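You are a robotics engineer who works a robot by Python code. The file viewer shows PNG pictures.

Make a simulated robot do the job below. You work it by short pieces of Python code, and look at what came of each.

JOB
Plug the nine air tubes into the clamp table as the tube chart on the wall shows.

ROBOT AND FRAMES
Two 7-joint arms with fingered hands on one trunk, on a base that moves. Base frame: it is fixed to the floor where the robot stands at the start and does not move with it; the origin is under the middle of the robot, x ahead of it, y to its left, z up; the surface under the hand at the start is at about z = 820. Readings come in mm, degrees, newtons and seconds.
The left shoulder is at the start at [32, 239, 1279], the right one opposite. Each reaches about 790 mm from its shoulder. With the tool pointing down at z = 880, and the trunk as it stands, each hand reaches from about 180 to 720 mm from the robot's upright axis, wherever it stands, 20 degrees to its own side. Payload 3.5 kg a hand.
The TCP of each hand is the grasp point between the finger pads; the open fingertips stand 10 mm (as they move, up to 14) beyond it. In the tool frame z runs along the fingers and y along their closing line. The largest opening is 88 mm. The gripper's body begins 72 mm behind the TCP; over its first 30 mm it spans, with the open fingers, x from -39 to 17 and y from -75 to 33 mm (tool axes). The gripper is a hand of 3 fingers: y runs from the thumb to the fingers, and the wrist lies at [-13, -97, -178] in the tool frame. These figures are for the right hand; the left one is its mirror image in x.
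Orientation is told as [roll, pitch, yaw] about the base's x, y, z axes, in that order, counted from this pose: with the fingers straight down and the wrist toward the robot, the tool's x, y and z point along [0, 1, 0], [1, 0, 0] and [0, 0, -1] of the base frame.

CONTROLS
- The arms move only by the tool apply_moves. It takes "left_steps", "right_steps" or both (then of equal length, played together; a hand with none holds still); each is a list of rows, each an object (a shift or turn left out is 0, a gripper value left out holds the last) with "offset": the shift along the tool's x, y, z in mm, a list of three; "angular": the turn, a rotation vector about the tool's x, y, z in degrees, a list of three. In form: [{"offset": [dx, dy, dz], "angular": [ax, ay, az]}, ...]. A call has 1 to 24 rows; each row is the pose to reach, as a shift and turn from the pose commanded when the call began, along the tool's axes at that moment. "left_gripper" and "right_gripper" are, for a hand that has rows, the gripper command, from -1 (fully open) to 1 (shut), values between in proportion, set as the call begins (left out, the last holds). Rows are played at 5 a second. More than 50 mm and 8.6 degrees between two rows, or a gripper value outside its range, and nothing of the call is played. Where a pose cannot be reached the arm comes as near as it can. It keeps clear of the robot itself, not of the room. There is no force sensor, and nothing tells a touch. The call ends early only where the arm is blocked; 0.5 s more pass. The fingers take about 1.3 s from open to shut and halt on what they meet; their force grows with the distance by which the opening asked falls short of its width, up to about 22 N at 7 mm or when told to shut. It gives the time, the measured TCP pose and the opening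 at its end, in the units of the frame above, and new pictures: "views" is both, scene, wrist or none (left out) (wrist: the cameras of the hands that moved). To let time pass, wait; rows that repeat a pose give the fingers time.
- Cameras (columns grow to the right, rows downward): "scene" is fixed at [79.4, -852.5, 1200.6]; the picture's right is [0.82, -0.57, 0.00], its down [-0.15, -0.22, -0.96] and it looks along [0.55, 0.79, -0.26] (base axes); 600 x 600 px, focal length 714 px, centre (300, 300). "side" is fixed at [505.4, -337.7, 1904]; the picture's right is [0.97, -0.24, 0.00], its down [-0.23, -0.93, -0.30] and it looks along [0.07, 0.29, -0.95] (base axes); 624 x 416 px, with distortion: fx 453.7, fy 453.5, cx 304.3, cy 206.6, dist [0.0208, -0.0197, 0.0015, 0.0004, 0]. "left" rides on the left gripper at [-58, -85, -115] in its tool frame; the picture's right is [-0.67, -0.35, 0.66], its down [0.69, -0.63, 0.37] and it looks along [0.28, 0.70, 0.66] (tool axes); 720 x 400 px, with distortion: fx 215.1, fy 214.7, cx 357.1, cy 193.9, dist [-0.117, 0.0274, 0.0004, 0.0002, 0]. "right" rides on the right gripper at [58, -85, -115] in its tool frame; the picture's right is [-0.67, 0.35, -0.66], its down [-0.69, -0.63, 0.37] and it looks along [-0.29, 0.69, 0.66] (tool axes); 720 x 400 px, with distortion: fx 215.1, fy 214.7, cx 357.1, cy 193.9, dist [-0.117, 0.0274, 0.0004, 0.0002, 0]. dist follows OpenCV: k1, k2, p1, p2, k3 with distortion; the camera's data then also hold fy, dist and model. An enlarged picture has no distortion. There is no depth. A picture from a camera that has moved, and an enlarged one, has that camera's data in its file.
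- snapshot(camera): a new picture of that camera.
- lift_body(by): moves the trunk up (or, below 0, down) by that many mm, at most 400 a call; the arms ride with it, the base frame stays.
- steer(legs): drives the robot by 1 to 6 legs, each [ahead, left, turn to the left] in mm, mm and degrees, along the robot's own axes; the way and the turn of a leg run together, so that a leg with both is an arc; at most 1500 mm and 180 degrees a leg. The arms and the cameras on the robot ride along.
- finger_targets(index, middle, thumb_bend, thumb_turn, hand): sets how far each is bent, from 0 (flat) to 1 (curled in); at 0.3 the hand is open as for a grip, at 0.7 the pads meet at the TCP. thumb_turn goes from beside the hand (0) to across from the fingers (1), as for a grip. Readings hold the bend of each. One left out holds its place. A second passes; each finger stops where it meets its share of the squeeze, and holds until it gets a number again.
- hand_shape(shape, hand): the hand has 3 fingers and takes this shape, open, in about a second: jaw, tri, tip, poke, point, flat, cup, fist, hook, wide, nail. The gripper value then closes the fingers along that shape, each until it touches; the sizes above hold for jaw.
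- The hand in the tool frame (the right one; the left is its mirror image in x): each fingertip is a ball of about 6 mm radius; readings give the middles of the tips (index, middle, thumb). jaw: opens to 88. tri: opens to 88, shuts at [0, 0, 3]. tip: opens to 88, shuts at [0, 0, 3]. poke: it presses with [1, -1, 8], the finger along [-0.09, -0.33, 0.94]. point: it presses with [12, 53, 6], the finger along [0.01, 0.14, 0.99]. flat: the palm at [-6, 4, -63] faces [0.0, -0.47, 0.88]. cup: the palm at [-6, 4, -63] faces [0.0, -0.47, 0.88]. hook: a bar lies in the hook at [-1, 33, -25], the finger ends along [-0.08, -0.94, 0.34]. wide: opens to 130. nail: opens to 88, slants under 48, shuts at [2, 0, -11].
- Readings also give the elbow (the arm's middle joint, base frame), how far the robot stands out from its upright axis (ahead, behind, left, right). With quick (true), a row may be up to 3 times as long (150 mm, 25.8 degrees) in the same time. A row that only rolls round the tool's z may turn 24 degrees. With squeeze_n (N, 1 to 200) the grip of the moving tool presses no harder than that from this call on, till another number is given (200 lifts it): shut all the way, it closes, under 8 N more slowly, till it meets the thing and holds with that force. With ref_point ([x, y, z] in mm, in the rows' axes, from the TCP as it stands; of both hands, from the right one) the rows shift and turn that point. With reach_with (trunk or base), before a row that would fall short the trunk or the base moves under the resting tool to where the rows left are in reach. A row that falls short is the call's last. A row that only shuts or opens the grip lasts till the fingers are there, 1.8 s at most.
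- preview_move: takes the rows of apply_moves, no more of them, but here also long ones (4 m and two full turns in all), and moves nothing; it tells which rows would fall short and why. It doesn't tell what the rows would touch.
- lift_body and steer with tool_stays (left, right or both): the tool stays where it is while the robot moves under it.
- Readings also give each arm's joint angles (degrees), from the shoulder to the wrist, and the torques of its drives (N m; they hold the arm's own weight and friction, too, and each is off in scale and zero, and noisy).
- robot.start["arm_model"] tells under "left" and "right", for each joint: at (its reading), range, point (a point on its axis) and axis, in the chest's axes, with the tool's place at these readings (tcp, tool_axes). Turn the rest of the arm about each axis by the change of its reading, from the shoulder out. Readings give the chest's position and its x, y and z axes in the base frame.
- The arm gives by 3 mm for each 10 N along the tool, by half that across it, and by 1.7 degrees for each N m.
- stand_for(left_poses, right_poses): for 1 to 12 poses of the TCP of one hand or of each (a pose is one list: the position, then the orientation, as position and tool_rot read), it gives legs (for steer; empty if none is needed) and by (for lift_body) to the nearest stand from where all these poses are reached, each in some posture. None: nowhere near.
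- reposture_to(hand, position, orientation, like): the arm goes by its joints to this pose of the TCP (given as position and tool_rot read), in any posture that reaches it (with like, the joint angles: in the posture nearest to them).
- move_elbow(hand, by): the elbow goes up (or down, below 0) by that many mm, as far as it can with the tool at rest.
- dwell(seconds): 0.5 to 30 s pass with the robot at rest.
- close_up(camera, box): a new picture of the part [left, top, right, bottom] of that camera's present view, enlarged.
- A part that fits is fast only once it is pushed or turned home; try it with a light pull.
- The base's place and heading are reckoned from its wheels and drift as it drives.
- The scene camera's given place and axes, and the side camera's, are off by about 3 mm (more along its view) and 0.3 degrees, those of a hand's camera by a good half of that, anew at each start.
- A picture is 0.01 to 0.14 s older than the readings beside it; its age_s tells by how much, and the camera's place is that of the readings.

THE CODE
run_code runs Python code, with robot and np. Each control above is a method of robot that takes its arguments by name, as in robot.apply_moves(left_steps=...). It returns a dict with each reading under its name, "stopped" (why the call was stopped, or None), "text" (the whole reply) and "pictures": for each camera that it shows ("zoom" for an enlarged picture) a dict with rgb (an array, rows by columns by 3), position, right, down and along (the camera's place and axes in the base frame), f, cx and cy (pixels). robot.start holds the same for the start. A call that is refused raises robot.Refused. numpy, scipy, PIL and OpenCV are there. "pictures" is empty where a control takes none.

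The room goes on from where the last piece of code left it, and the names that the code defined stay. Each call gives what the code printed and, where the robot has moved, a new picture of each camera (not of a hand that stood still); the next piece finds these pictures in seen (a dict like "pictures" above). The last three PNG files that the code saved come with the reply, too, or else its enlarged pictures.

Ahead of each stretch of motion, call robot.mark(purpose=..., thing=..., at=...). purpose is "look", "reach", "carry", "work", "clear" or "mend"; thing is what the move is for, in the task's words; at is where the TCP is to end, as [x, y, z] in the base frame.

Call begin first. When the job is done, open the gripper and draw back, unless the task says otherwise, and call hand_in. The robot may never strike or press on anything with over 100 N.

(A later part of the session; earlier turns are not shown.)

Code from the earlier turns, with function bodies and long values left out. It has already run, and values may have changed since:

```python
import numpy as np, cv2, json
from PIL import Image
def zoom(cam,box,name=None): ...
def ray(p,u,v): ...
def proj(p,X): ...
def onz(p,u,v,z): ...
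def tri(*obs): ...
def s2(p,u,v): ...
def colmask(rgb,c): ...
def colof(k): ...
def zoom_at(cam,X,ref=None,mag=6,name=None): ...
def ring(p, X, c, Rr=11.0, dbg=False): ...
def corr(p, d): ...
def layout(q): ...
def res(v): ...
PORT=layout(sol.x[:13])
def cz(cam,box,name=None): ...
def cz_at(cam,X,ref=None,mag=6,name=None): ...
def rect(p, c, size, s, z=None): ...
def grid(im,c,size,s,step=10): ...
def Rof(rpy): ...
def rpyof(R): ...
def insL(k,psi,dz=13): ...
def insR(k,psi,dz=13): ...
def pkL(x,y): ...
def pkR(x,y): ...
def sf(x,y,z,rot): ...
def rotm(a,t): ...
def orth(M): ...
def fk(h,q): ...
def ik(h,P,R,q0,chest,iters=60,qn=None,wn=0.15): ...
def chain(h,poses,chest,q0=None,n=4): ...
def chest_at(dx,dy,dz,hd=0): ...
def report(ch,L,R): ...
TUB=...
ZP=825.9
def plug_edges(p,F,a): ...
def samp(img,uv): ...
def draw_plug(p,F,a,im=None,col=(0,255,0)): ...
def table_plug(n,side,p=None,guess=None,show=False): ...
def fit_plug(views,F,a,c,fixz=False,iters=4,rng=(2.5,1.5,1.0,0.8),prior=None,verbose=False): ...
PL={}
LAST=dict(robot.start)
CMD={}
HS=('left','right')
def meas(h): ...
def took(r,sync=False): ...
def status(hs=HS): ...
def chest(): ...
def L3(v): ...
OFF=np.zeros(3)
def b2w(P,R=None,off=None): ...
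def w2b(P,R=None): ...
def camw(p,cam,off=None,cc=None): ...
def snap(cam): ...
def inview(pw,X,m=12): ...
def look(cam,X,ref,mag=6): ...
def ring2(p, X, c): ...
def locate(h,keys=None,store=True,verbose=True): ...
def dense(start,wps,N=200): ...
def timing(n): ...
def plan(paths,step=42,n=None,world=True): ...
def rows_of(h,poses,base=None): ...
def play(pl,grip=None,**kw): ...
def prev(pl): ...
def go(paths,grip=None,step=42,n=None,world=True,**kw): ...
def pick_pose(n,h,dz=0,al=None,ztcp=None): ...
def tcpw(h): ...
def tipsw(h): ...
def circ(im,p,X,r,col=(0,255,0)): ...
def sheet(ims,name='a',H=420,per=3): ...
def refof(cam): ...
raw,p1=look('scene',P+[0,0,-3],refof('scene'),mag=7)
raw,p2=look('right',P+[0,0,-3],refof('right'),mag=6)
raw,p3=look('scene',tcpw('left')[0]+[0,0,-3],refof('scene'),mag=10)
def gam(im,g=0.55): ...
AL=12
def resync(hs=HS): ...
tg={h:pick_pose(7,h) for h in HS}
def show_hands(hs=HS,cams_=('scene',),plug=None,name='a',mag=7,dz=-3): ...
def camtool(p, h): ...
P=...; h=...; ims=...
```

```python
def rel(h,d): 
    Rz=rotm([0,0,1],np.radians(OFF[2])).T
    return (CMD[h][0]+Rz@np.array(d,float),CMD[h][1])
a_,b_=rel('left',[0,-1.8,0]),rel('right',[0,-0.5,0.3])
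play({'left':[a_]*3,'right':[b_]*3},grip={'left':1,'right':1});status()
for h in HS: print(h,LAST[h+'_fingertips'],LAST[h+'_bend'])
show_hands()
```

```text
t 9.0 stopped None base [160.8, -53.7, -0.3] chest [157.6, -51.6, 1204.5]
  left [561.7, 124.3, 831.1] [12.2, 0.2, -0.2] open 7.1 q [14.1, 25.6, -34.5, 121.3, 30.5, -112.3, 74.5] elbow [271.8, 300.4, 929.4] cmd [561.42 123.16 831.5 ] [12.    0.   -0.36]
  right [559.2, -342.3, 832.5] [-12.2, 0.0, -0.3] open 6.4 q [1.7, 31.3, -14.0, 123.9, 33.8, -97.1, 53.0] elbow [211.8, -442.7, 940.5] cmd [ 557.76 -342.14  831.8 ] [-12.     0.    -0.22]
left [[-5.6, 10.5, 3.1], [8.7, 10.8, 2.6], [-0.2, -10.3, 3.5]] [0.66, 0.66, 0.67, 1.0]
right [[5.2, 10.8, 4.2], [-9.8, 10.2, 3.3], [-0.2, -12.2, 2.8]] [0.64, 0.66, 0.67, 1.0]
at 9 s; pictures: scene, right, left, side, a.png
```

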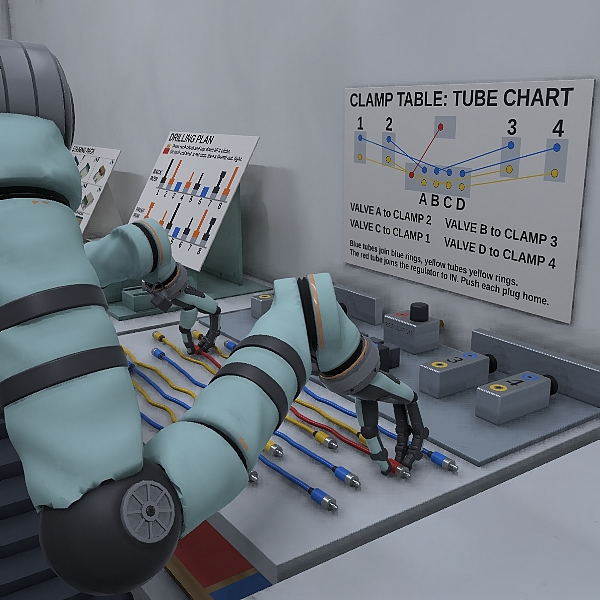

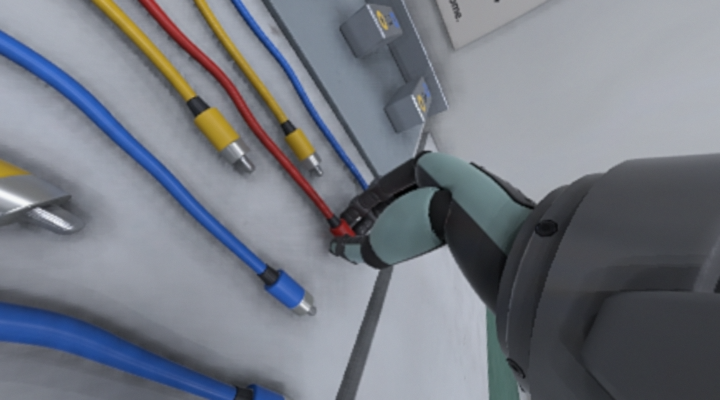

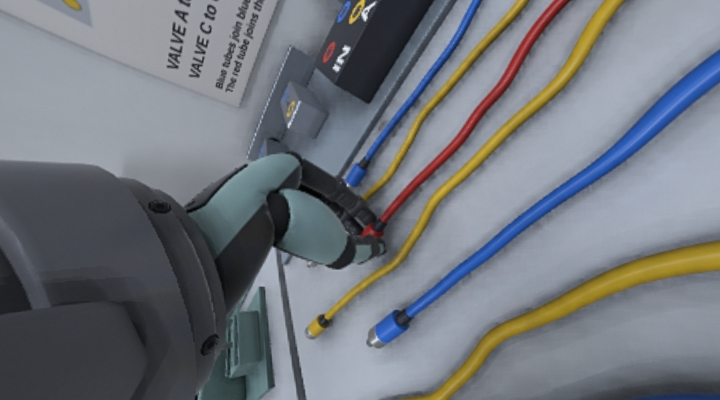

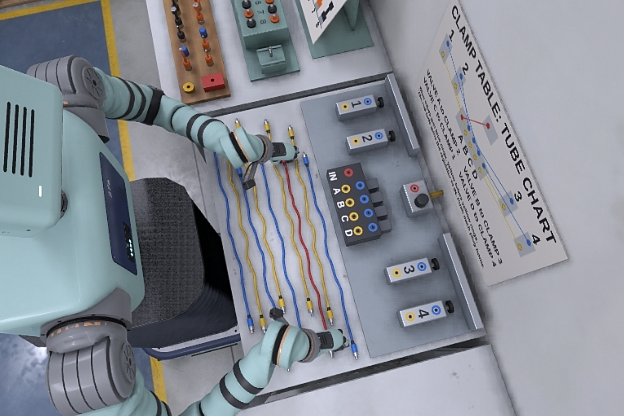

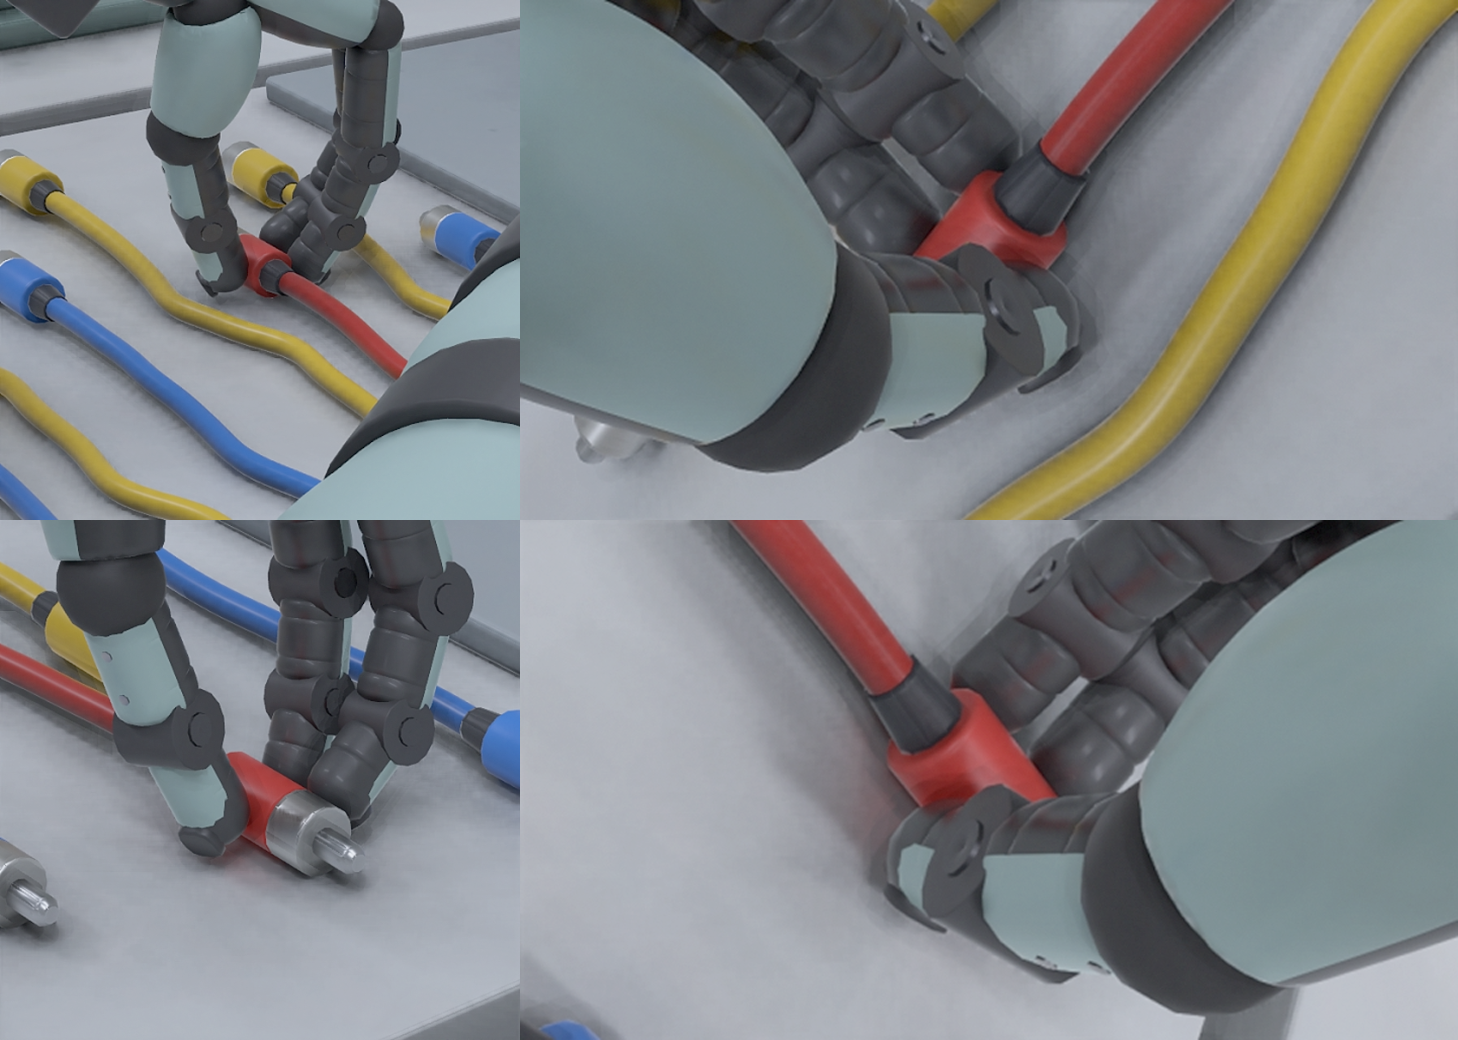

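```python
def cmdw(h): return b2w(*CMD[h])
def hp(h,P,th,psi):
    # hand pose: plug turned th deg down from horizontal, hand yaw psi
    sg=1 if h=='left' else -1
    return np.array(P,float),Rof([sg*(AL-th),0,sg*psi])
robot.mark(purpose='carry',thing='red tube',at=L3(PORT['R']+[0,0,18.5]))
Pl,Pr=cmdw('left')[0],cmdw('right')[0]
go({'left':[(Pl+[0,-1,18],cmdw('left')[1]),hp('left',Pl+[15,-18,95],30,5)],'right':[(Pr+[0,1,18],cmdw('right')[1]),hp('right',Pr+[15,18,95],30,5)]},step=32);status()
for h in HS: print(h,LAST[h+'_fingertips'],LAST[h+'_bend'])
show_hands(cams_=('scene','side'))
```

```text
t 11.3 stopped None base [160.8, -53.7, -0.3] chest [157.9, -52.0, 1204.3]
  left [576.6, 107.1, 928.5] [-18.1, 0.2, 4.9] open 0.0 q [13.2, 19.7, -11.7, 131.2, 55.1, -112.3, 76.9] elbow [271.6, 278.3, 923.8] cmd [576.42 105.16 926.5 ] [-18.   0.   5.]
  right [571.8, -323.7, 926.4] [17.9, 0.2, -4.9] open 0.3 q [5.7, 29.0, 6.8, 128.8, 69.4, -104.8, 61.7] elbow [234.3, -439.4, 938.7] cmd [ 572.76 -324.14  926.8 ] [18.  0. -5.]
left [[-4.9, 1.7, 2.8], [6.3, 1.8, 2.9], [0.0, 2.2, 0.2]] [0.71, 0.71, 0.7, 1.0]
right [[4.8, 0.1, 1.7], [-11.1, 2.2, 2.2], [-2.0, 3.8, -1.9]] [0.72, 0.71, 0.72, 1.0]
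at 11 s; pictures: scene, right, left, side
```

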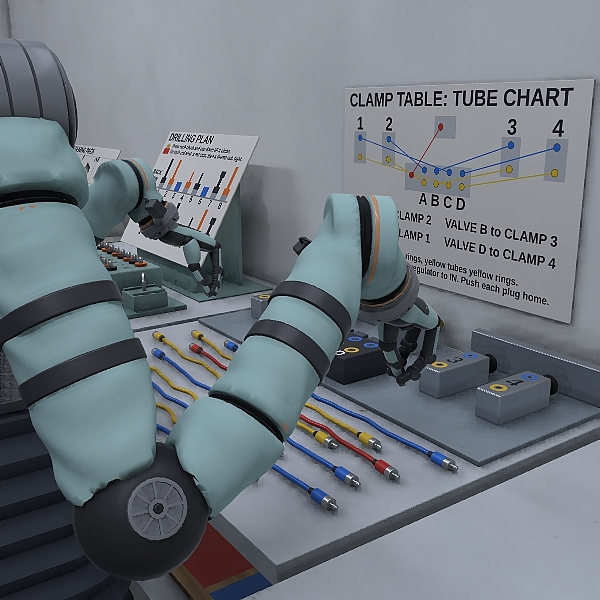

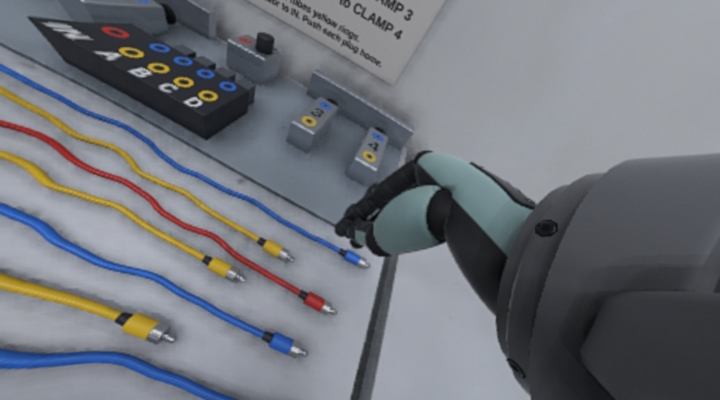

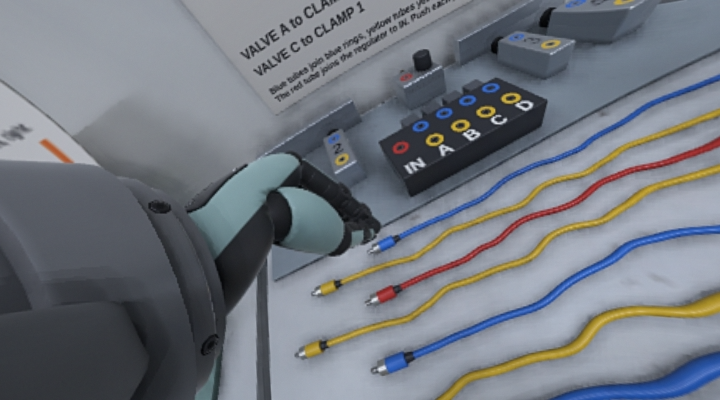

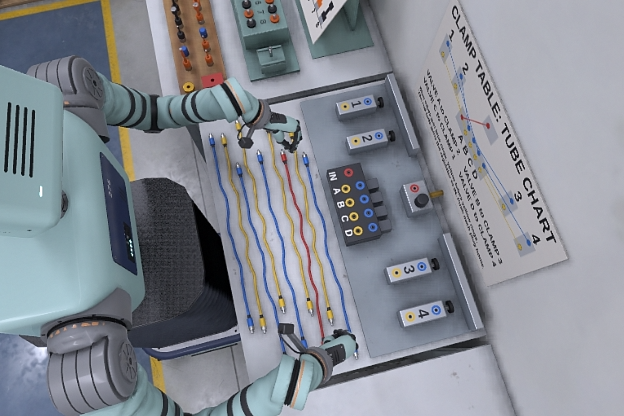

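```python
def remeasure(n,h,cams_=('side',),guess=None,name=None):
    c=TUB[n][0];F,a=PL[n,h]
    cen=F+a*17 if guess is None else np.array([*guess,ZP])
    vs=[look(cam,cen,refof(cam),6)[1] for cam in cams_]
    F,a,_=table_plug(n,h,p=vs[0],guess=cen[:2])
    F,a=fit_plug(vs,F,a,c,fixz=True,verbose=True);print(n,h,F,'moved',F-PL[n,h][0],'yaw %.1f'%np.degrees(np.arctan(-a[0]/a[1])))
    PL[n,h]=(F,a);return [draw_plug(p,F,a) for p in vs]
ims=remeasure(7,'left',('left','scene'))+remeasure(7,'right',('right','scene'))
sheet(ims,'b',per=2)
F,a=PL[7,'left']
robot.mark(purpose='mend',thing='red tube',at=L3(F+a*17))
for h in HS:
    r=took(robot.hand_shape(shape='nail',hand=h));print(h,LAST[h+'_fingertips'],LAST[h+'_bend'],LAST[h+'_opening'])
resync()
AL=5;SG=16
go({h:[pick_pose(7,h,0,ztcp=852)] for h in HS},grip={'left':0.45,'right':0.45},step=30);status()
for h in HS: print(h,LAST[h+'_fingertips'],LAST[h+'_bend'])
show_hands(dz=8)
```

```text
n [29, 29] med res mm 0.24
7 left [565.19 148.2  825.89] moved [ 4.35  3.74 -0.01] yaw 1.2
n [29, 21] med res mm 0.24
7 right [ 547.86 -354.87  825.89] moved [-9.93  4.27 -0.01] yaw -5.6
left [[-1.9, 44.6, 2.9], [6.6, -3.5, -37.6], [0.4, -43.3, 2.4]] [0.33, 0.92, 0.33, 0.99] 79.1
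right [[0.2, 44.5, 3.2], [-9.0, -4.4, -37.3], [-0.3, -42.9, 3.3]] [0.35, 0.92, 0.35, 0.99] 77.1
t 15.6 stopped None base [160.8, -53.7, -0.3] chest [157.7, -52.0, 1204.3]
  left [565.3, 130.8, 850.4] [5.2, -0.1, 1.2] open 24.5 q [11.2, 23.7, -26.3, 124.6, 34.6, -110.0, 70.4] elbow [260.2, 297.7, 924.6] cmd [564.71 131.21 852.  ] [5.   0.   1.16]
  right [549.8, -340.9, 850.5] [-5.1, -0.2, -5.8] open 25.3 q [-0.2, 27.3, -7.6, 127.9, 39.3, -101.7, 56.3] elbow [201.1, -424.1, 931.4] cmd [ 548.63 -339.95  852.  ] [-5.   -0.   -5.64]
left [[-2.3, 17.6, -11.1], [7.3, -3.4, -40.4], [-0.7, -19.1, -11.4]] [0.71, 0.93, 0.5, 1.0]
right [[2.1, 17.4, -10.7], [-7.1, -3.0, -40.2], [0.8, -19.3, -12.3]] [0.71, 0.93, 0.5, 1.0]
at 16 s; pictures: scene, right, left, side, b.png, a.png
```

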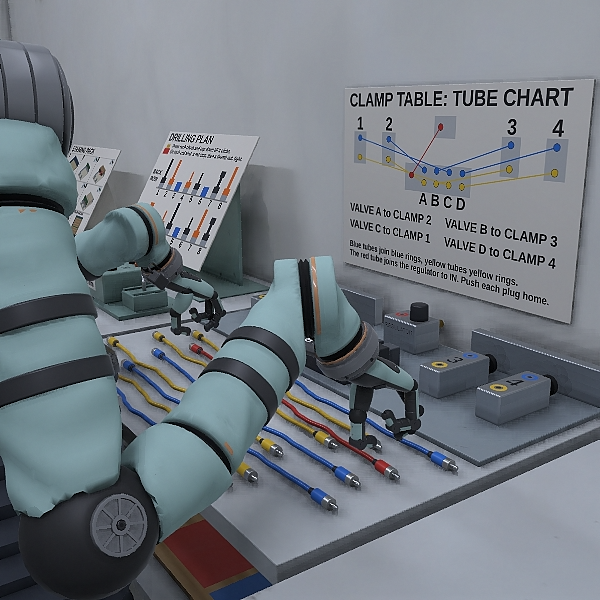

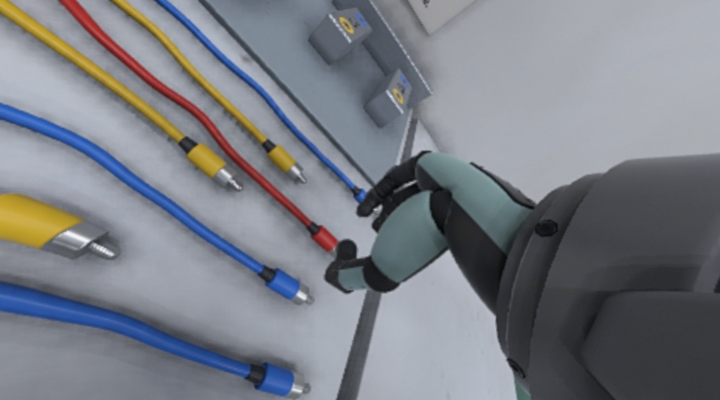

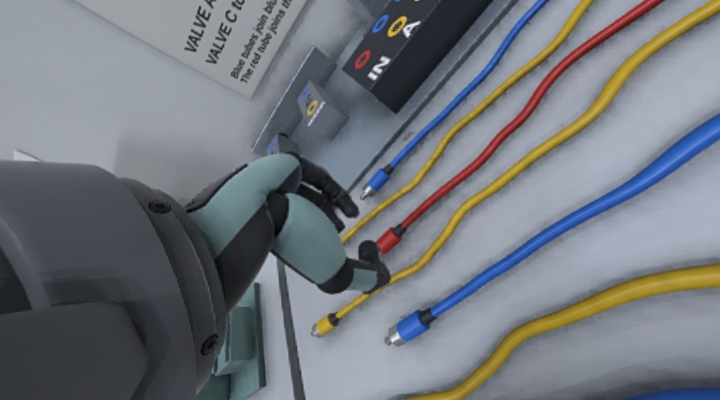

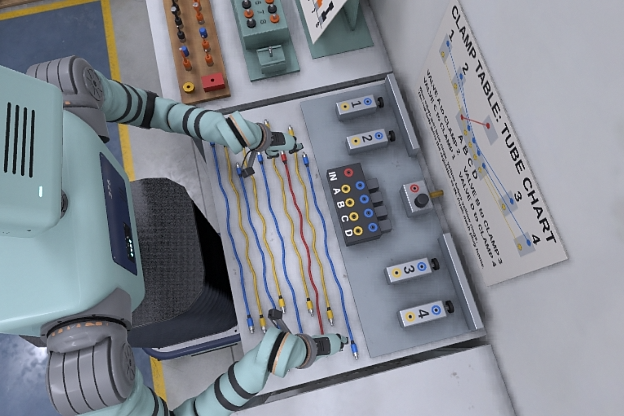

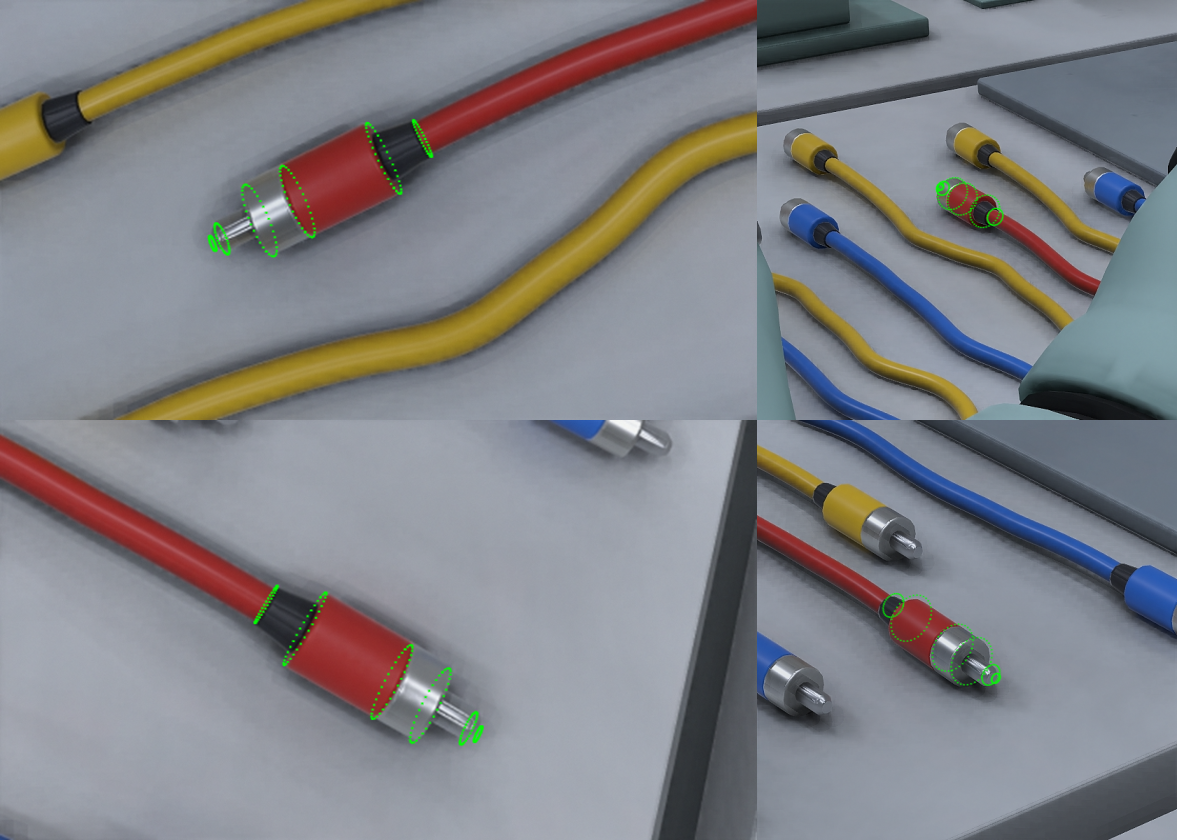

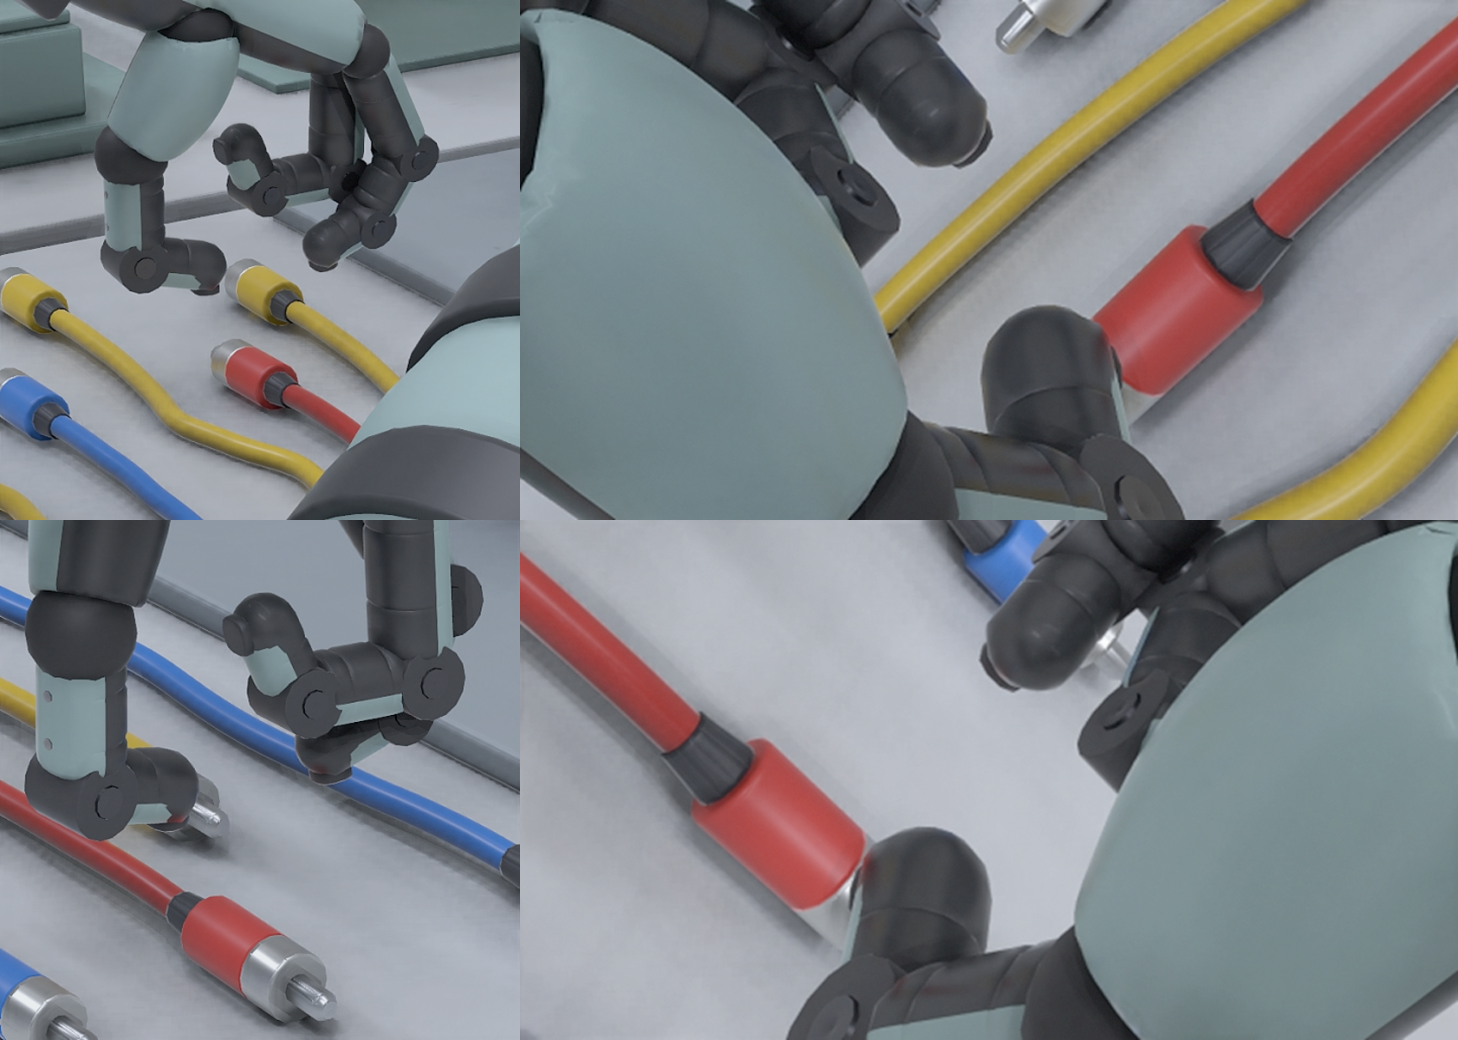

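```python
for h in HS:
    r=took(robot.hand_shape(shape='jaw',hand=h))
resync()
SG=18.5
ALS={'left':9,'right':4}
tg={h:pick_pose(7,h,al=ALS[h],ztcp=829.5) for h in HS}
pl=plan({h:[(tg[h][0]+[0,0,12],tg[h][1])] for h in HS},n=5)
pl2={h:pl[h]+[(tg[h][0]+[0,0,d],tg[h][1]) for d in(6,2,0)] for h in HS}
play(pl2,grip={'left':0.47,'right':0.47});status()
def plug_in_tool(h,c,F,a,verbose=True):
    P,R=tcpw(h);raw,p=look(h,F+a*17,refof(h),6)
    F1,a1=fit_plug([p],F,a,c,verbose=verbose)
    return F1,a1,p
for h in HS:
    print(h,LAST[h+'_fingertips'],LAST[h+'_bend'],LAST[h+'_joint torques'])
    F,a=PL[7,h];P,R=tcpw(h);raw,p=look(h,F+a*15,refof(h),6)
    F1,a1=fit_plug([p],F,a,'r',fixz=True);print('  own cam shift',F1-F)
    locate(h)
show_hands()
```

```text
t 19.9 stopped None base [160.8, -53.7, -0.3] chest [156.0, -51.4, 1204.4]
  left [565.3, 129.5, 830.3] [9.1, -0.1, 1.3] open 23.2 q [12.0, 24.2, -30.6, 120.9, 29.7, -108.4, 71.5] elbow [261.8, 297.6, 924.9] cmd [565.56 129.71 829.5 ] [9.   0.   1.16]
  right [550.2, -335.9, 831.5] [-4.6, -0.1, -5.7] open 22.8 q [-1.2, 27.1, -9.8, 125.0, 35.3, -96.0, 55.1] elbow [196.4, -425.4, 931.6] cmd [ 549.67 -336.46  829.5 ] [-4.   -0.   -5.64]
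left [[-5.0, 14.4, 2.1], [9.0, 18.4, 2.8], [-0.1, -17.7, 2.1]] [0.63, 0.6, 0.6, 1.0] [5.42, 1.95, 2.43, 2.35, 0.07, 0.0, 0.01]
  own cam shift [1.42 0.34 0.01]
   left IN [ 5.54 -0.53] 72 10.81
   left 2y [6. 1.] 72 10.67
right [[5.3, 17.1, 2.9], [-8.7, 16.0, 3.5], [0.4, -18.5, 1.4]] [0.6, 0.6, 0.6, 1.0] [3.46, 3.03, 1.58, 3.64, -0.06, 0.06, 0.01]
  own cam shift [ 1.33 -0.15  0.01]
   right 3y [5.46 1.1 ] 72 10.6
   right 4y [ 5.43 -0.24] 72 10.58
at 20 s; pictures: scene, right, left, side, a.png
```

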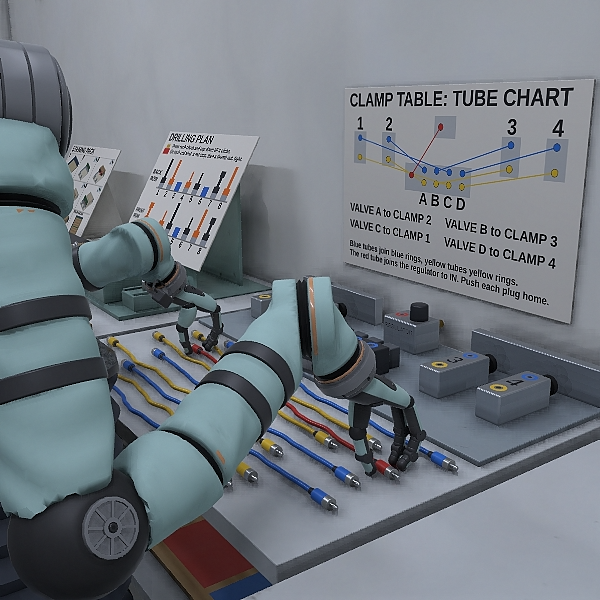

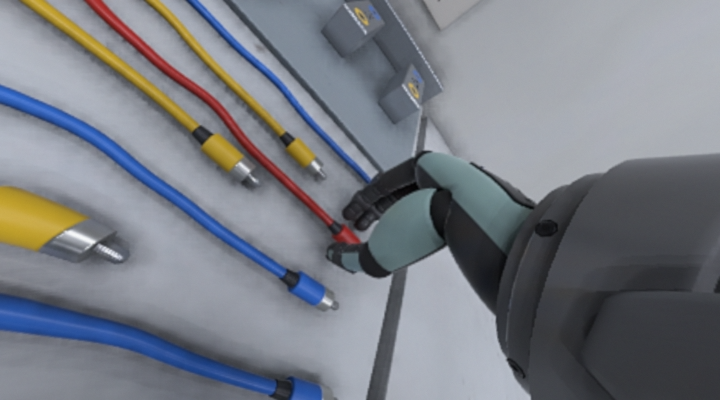

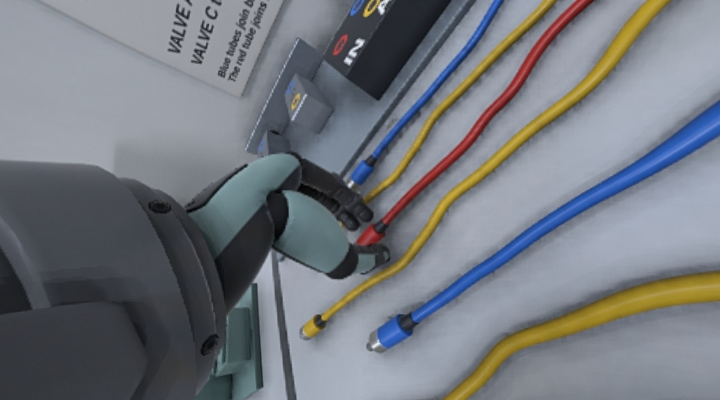

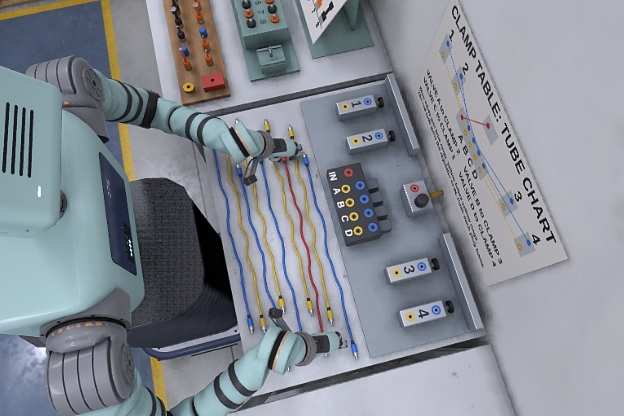

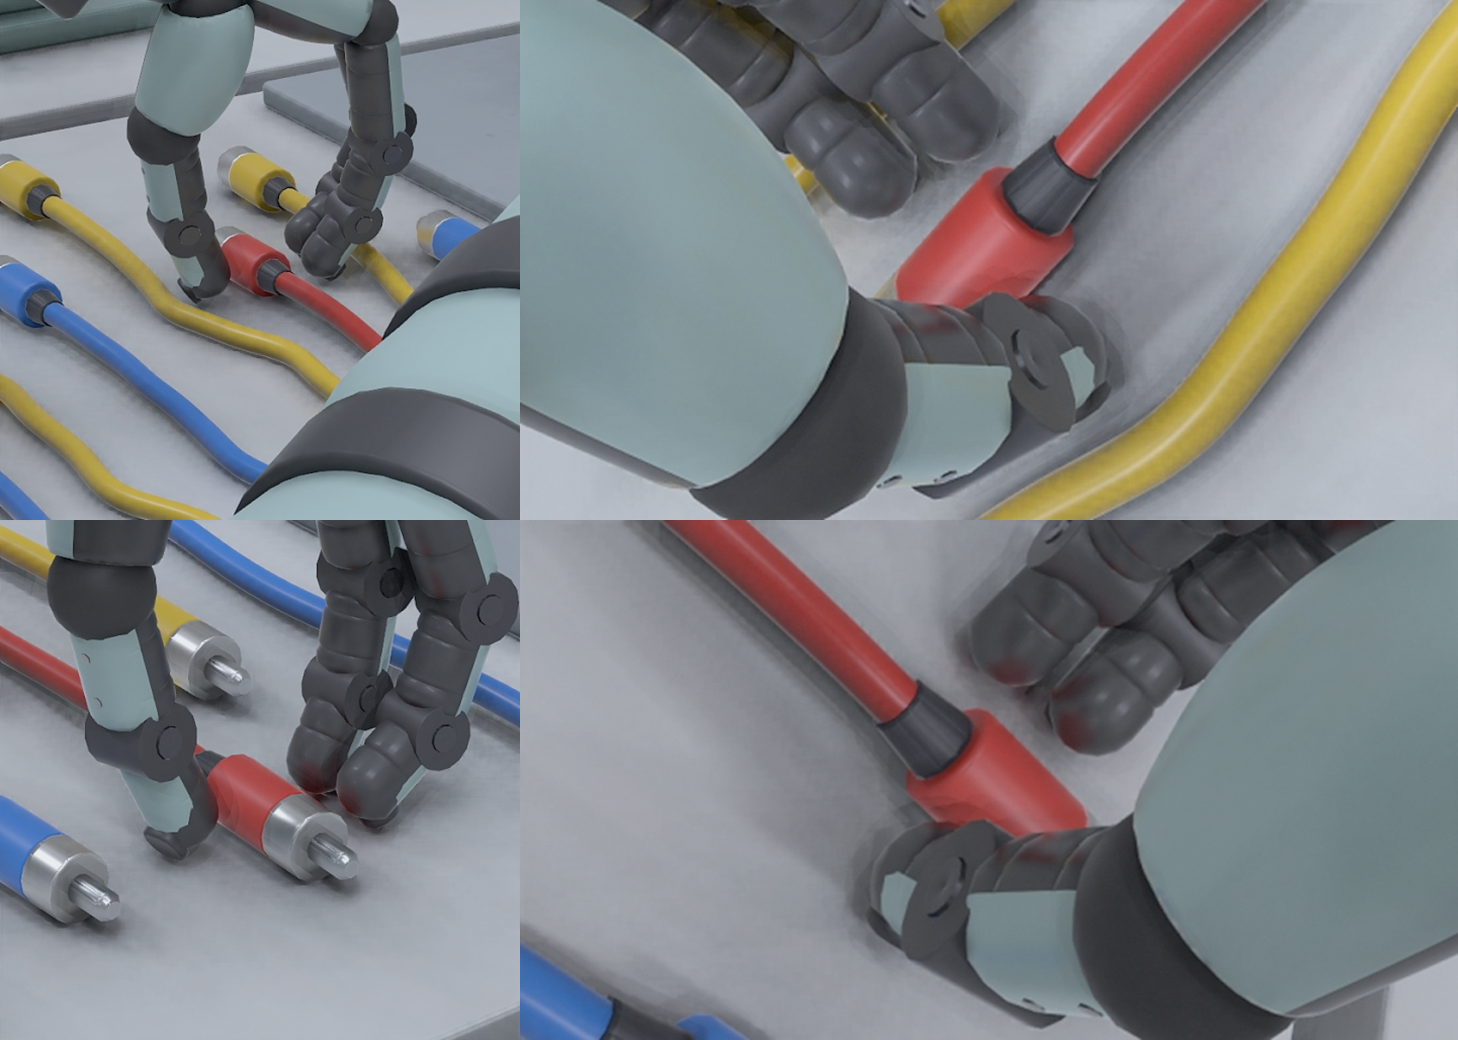

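```python
play({h:[CMD[h]] for h in HS},grip={'left':1,'right':1},squeeze_n=5);status()
for h in HS: print(h,LAST[h+'_fingertips'],LAST[h+'_bend'])
show_hands(name='a')
robot.mark(purpose='carry',thing='red tube',at=L3(PORT['R']+[0,0,18.5]))
play({h:[rel(h,[0,(-1 if h=='left' else 1)*d*0.05,d]) for d in(5,12,20)] for h in HS});status()
for h in HS: print(h,LAST[h+'_fingertips'],LAST[h+'_bend'])
show_hands(name='b')
```

```text
t 21.2 stopped None base [160.8, -53.7, -0.3] chest [156.5, -53.5, 1203.3]
  left [565.4, 129.3, 831.2] [9.0, -0.3, 1.3] open 8.1 q [12.0, 24.2, -30.5, 121.1, 29.6, -108.4, 71.5] elbow [261.8, 297.6, 924.9] cmd [565.56 129.71 829.5 ] [9.   0.   1.16]
  right [550.4, -336.1, 831.7] [-4.6, -0.1, -5.7] open 8.4 q [-1.2, 27.1, -9.7, 125.1, 35.3, -96.0, 55.2] elbow [196.4, -425.4, 931.6] cmd [ 549.67 -336.46  829.5 ] [-4.   -0.   -5.64]
left [[-4.2, 9.7, 3.8], [9.3, 11.1, 3.2], [0.5, -10.9, 2.9]] [0.65, 0.66, 0.66, 1.0]
right [[5.4, 9.9, 2.7], [-9.6, 11.1, 2.4], [0.3, -11.1, 2.1]] [0.66, 0.66, 0.66, 1.0]
t 22.2 stopped None base [160.7, -53.7, -0.3] chest [156.9, -53.4, 1203.3]
  left [565.3, 129.3, 848.7] [9.0, 0.0, 1.2] open 7.2 q [12.3, 22.4, -28.5, 123.6, 32.3, -113.7, 71.3] elbow [264.1, 288.7, 925.2] cmd [565.56 128.71 849.5 ] [9.   0.   1.16]
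  right [549.5, -334.8, 850.2] [-4.5, -0.1, -5.7] open 7.3 q [-0.2, 26.4, -8.2, 127.8, 38.4, -101.4, 56.4] elbow [200.8, -422.1, 930.1] cmd [ 549.67 -335.46  849.5 ] [-4.   -0.   -5.64]
left [[-5.4, 9.5, 3.8], [9.2, 10.3, 3.5], [0.5, -10.9, 2.9]] [0.66, 0.66, 0.67, 1.0]
right [[6.4, 9.1, 2.9], [-9.6, 11.1, 2.4], [0.3, -11.1, 2.1]] [0.67, 0.66, 0.67, 1.0]
at 22 s; pictures: scene, right, left, side, a.png, b.png
```

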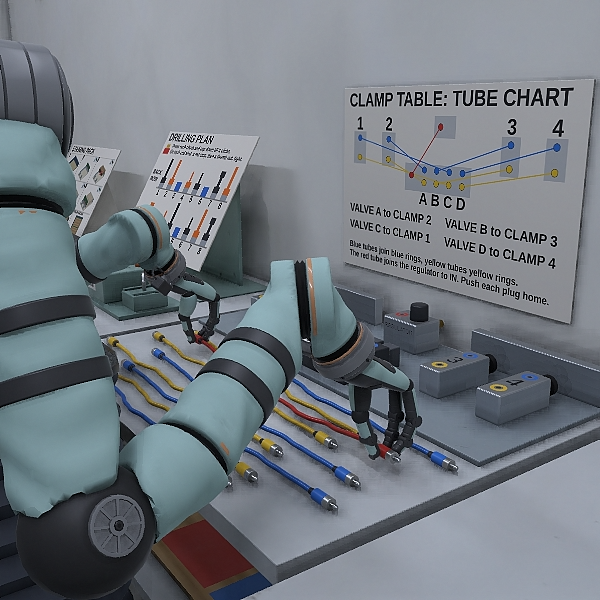

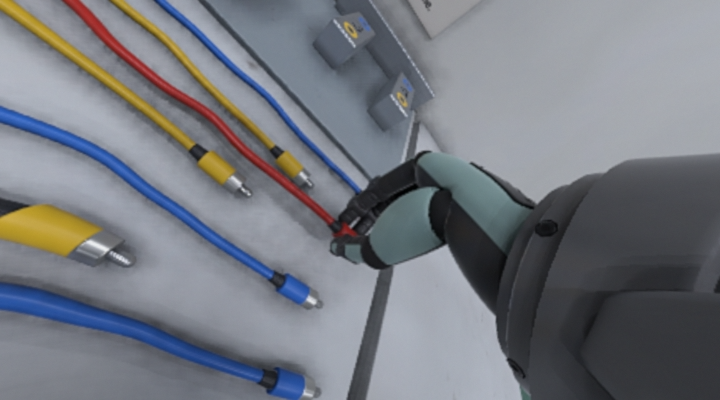

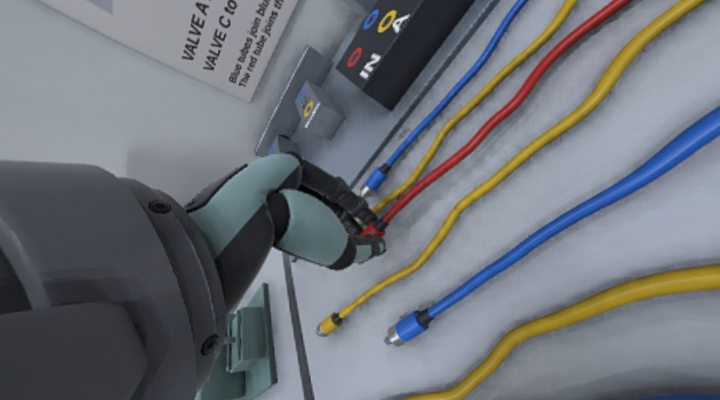

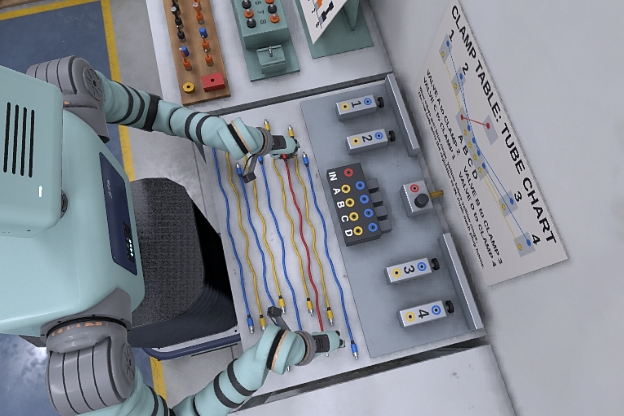

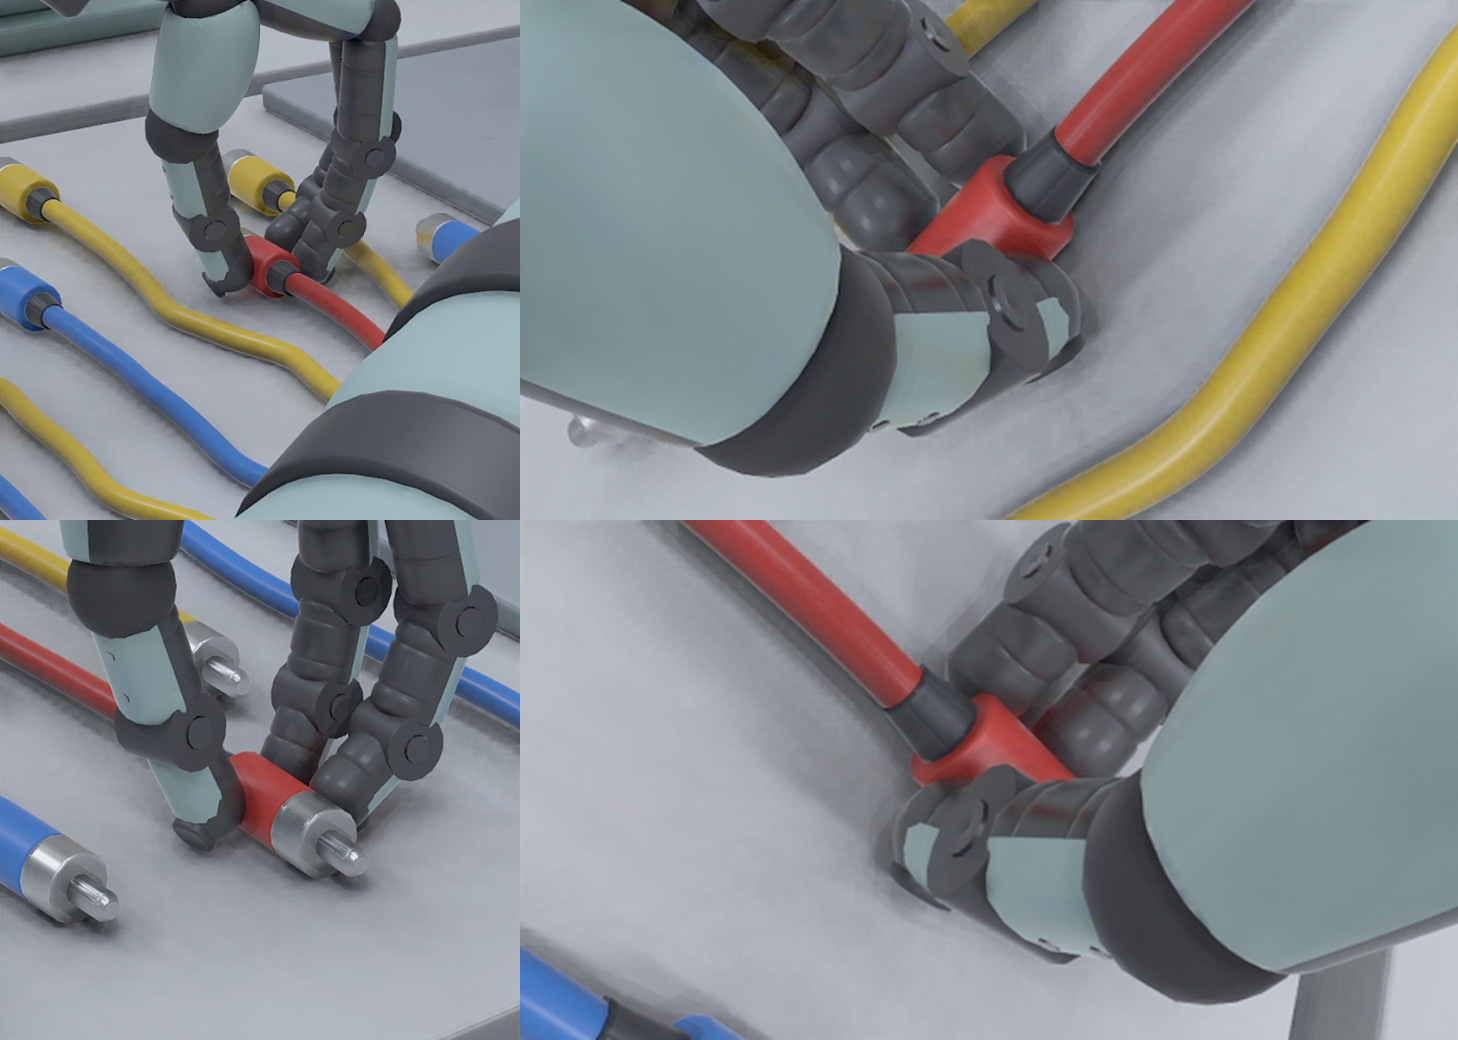

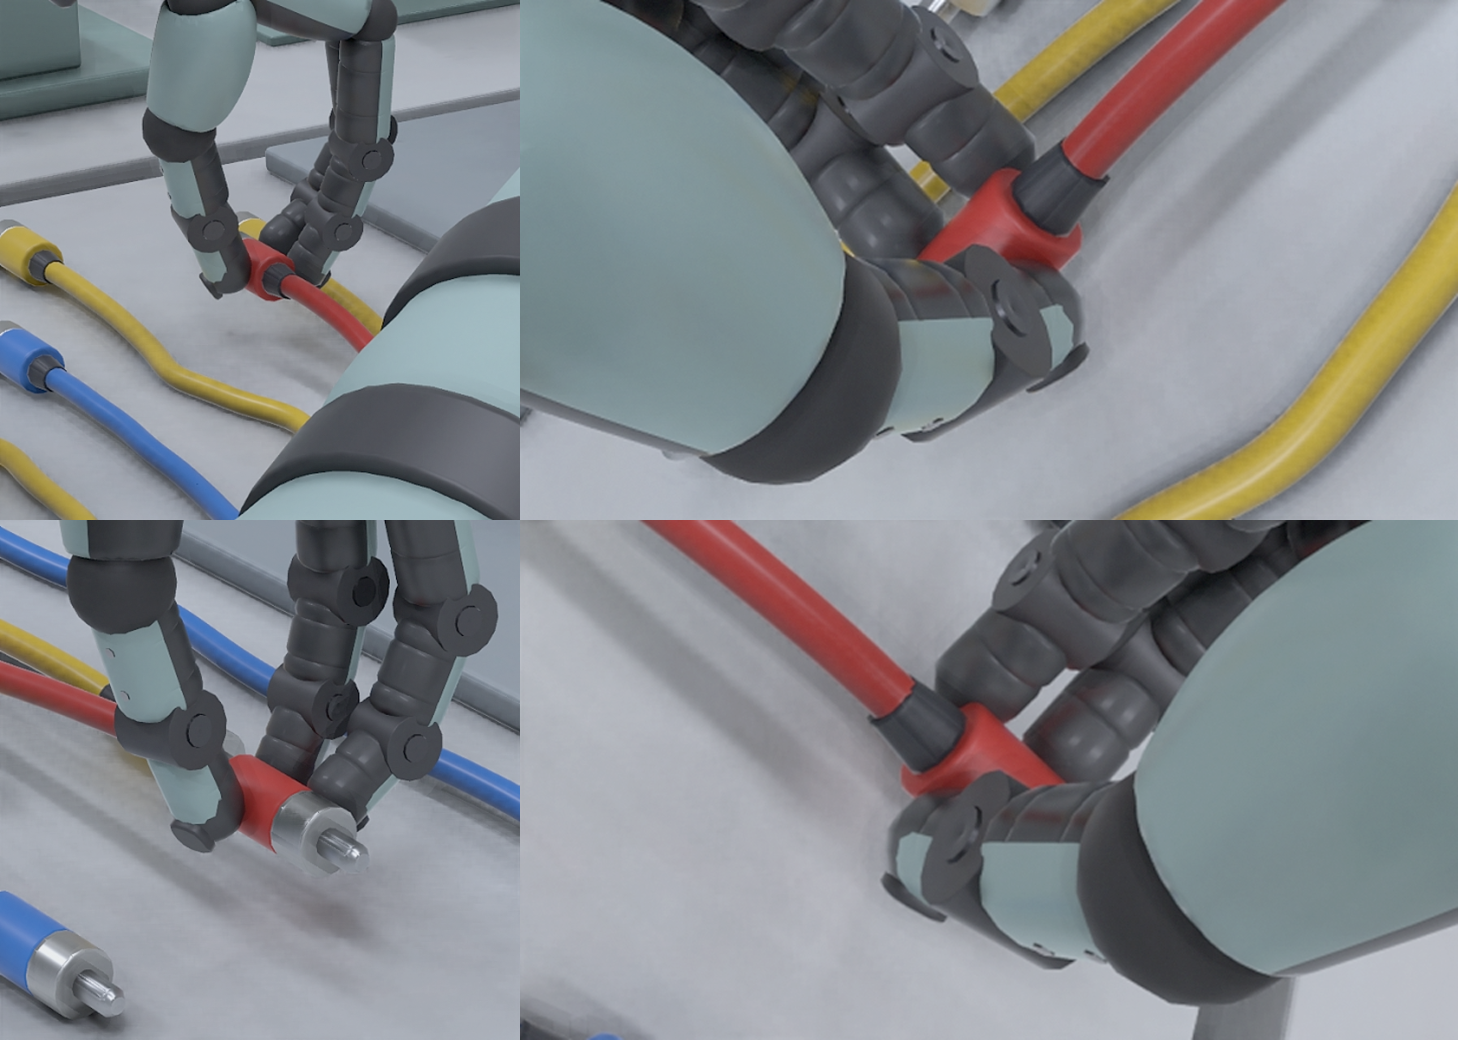

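```python
def hp(h,P,th,psi):
    sg=1 if h=='left' else -1
    return np.array(P,float),Rof([sg*(ALS[h]-th),0,sg*psi])
def own(h,mag=8):
    # fixed crop of the own camera round the grip
    u,v=(347,232) if h=='right' else (368,232)
    return zoom(h,[u-360/mag,v-200/mag,u+360/mag,v+200/mag])
O1={h:own(h) for h in HS}
Pl,Pr=cmdw('left')[0],cmdw('right')[0]
go({'left':[hp('left',Pl+[25,-25,85],40,8)],'right':[hp('right',Pr+[25,45,85],40,8)]},step=32);status()
for h in HS: print(h,LAST[h+'_fingertips'],LAST[h+'_bend'])
O2={h:own(h) for h in HS}
sheet([gam(O[h]['rgb'],0.7) for h in HS for O in(O1,O2)],'b',H=400,per=2)
show_hands(cams_=('scene','side'))
```

```text
t 24.5 stopped None base [160.8, -53.7, -0.3] chest [156.8, -51.4, 1203.6]
  left [590.2, 103.0, 931.8] [-30.9, -0.1, 8.0] open 7.0 q [10.7, 19.8, -7.3, 129.1, 56.7, -98.7, 75.1] elbow [258.0, 284.0, 922.7] cmd [590.56 103.71 934.5 ] [-31.   0.   8.]
  right [574.3, -289.4, 936.0] [35.8, -0.3, -7.9] open 7.1 q [2.5, 23.9, 9.6, 128.0, 73.2, -93.3, 61.5] elbow [217.0, -418.2, 926.8] cmd [ 574.67 -290.46  934.5 ] [36.  0. -8.]
left [[-5.4, 9.5, 3.8], [9.2, 10.3, 3.5], [0.5, -10.9, 2.9]] [0.66, 0.66, 0.67, 1.0]
right [[6.4, 9.1, 2.9], [-9.4, 10.3, 2.6], [0.5, -11.2, 2.8]] [0.67, 0.66, 0.67, 1.0]
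at 25 s; pictures: scene, right, left, side, b.png
```

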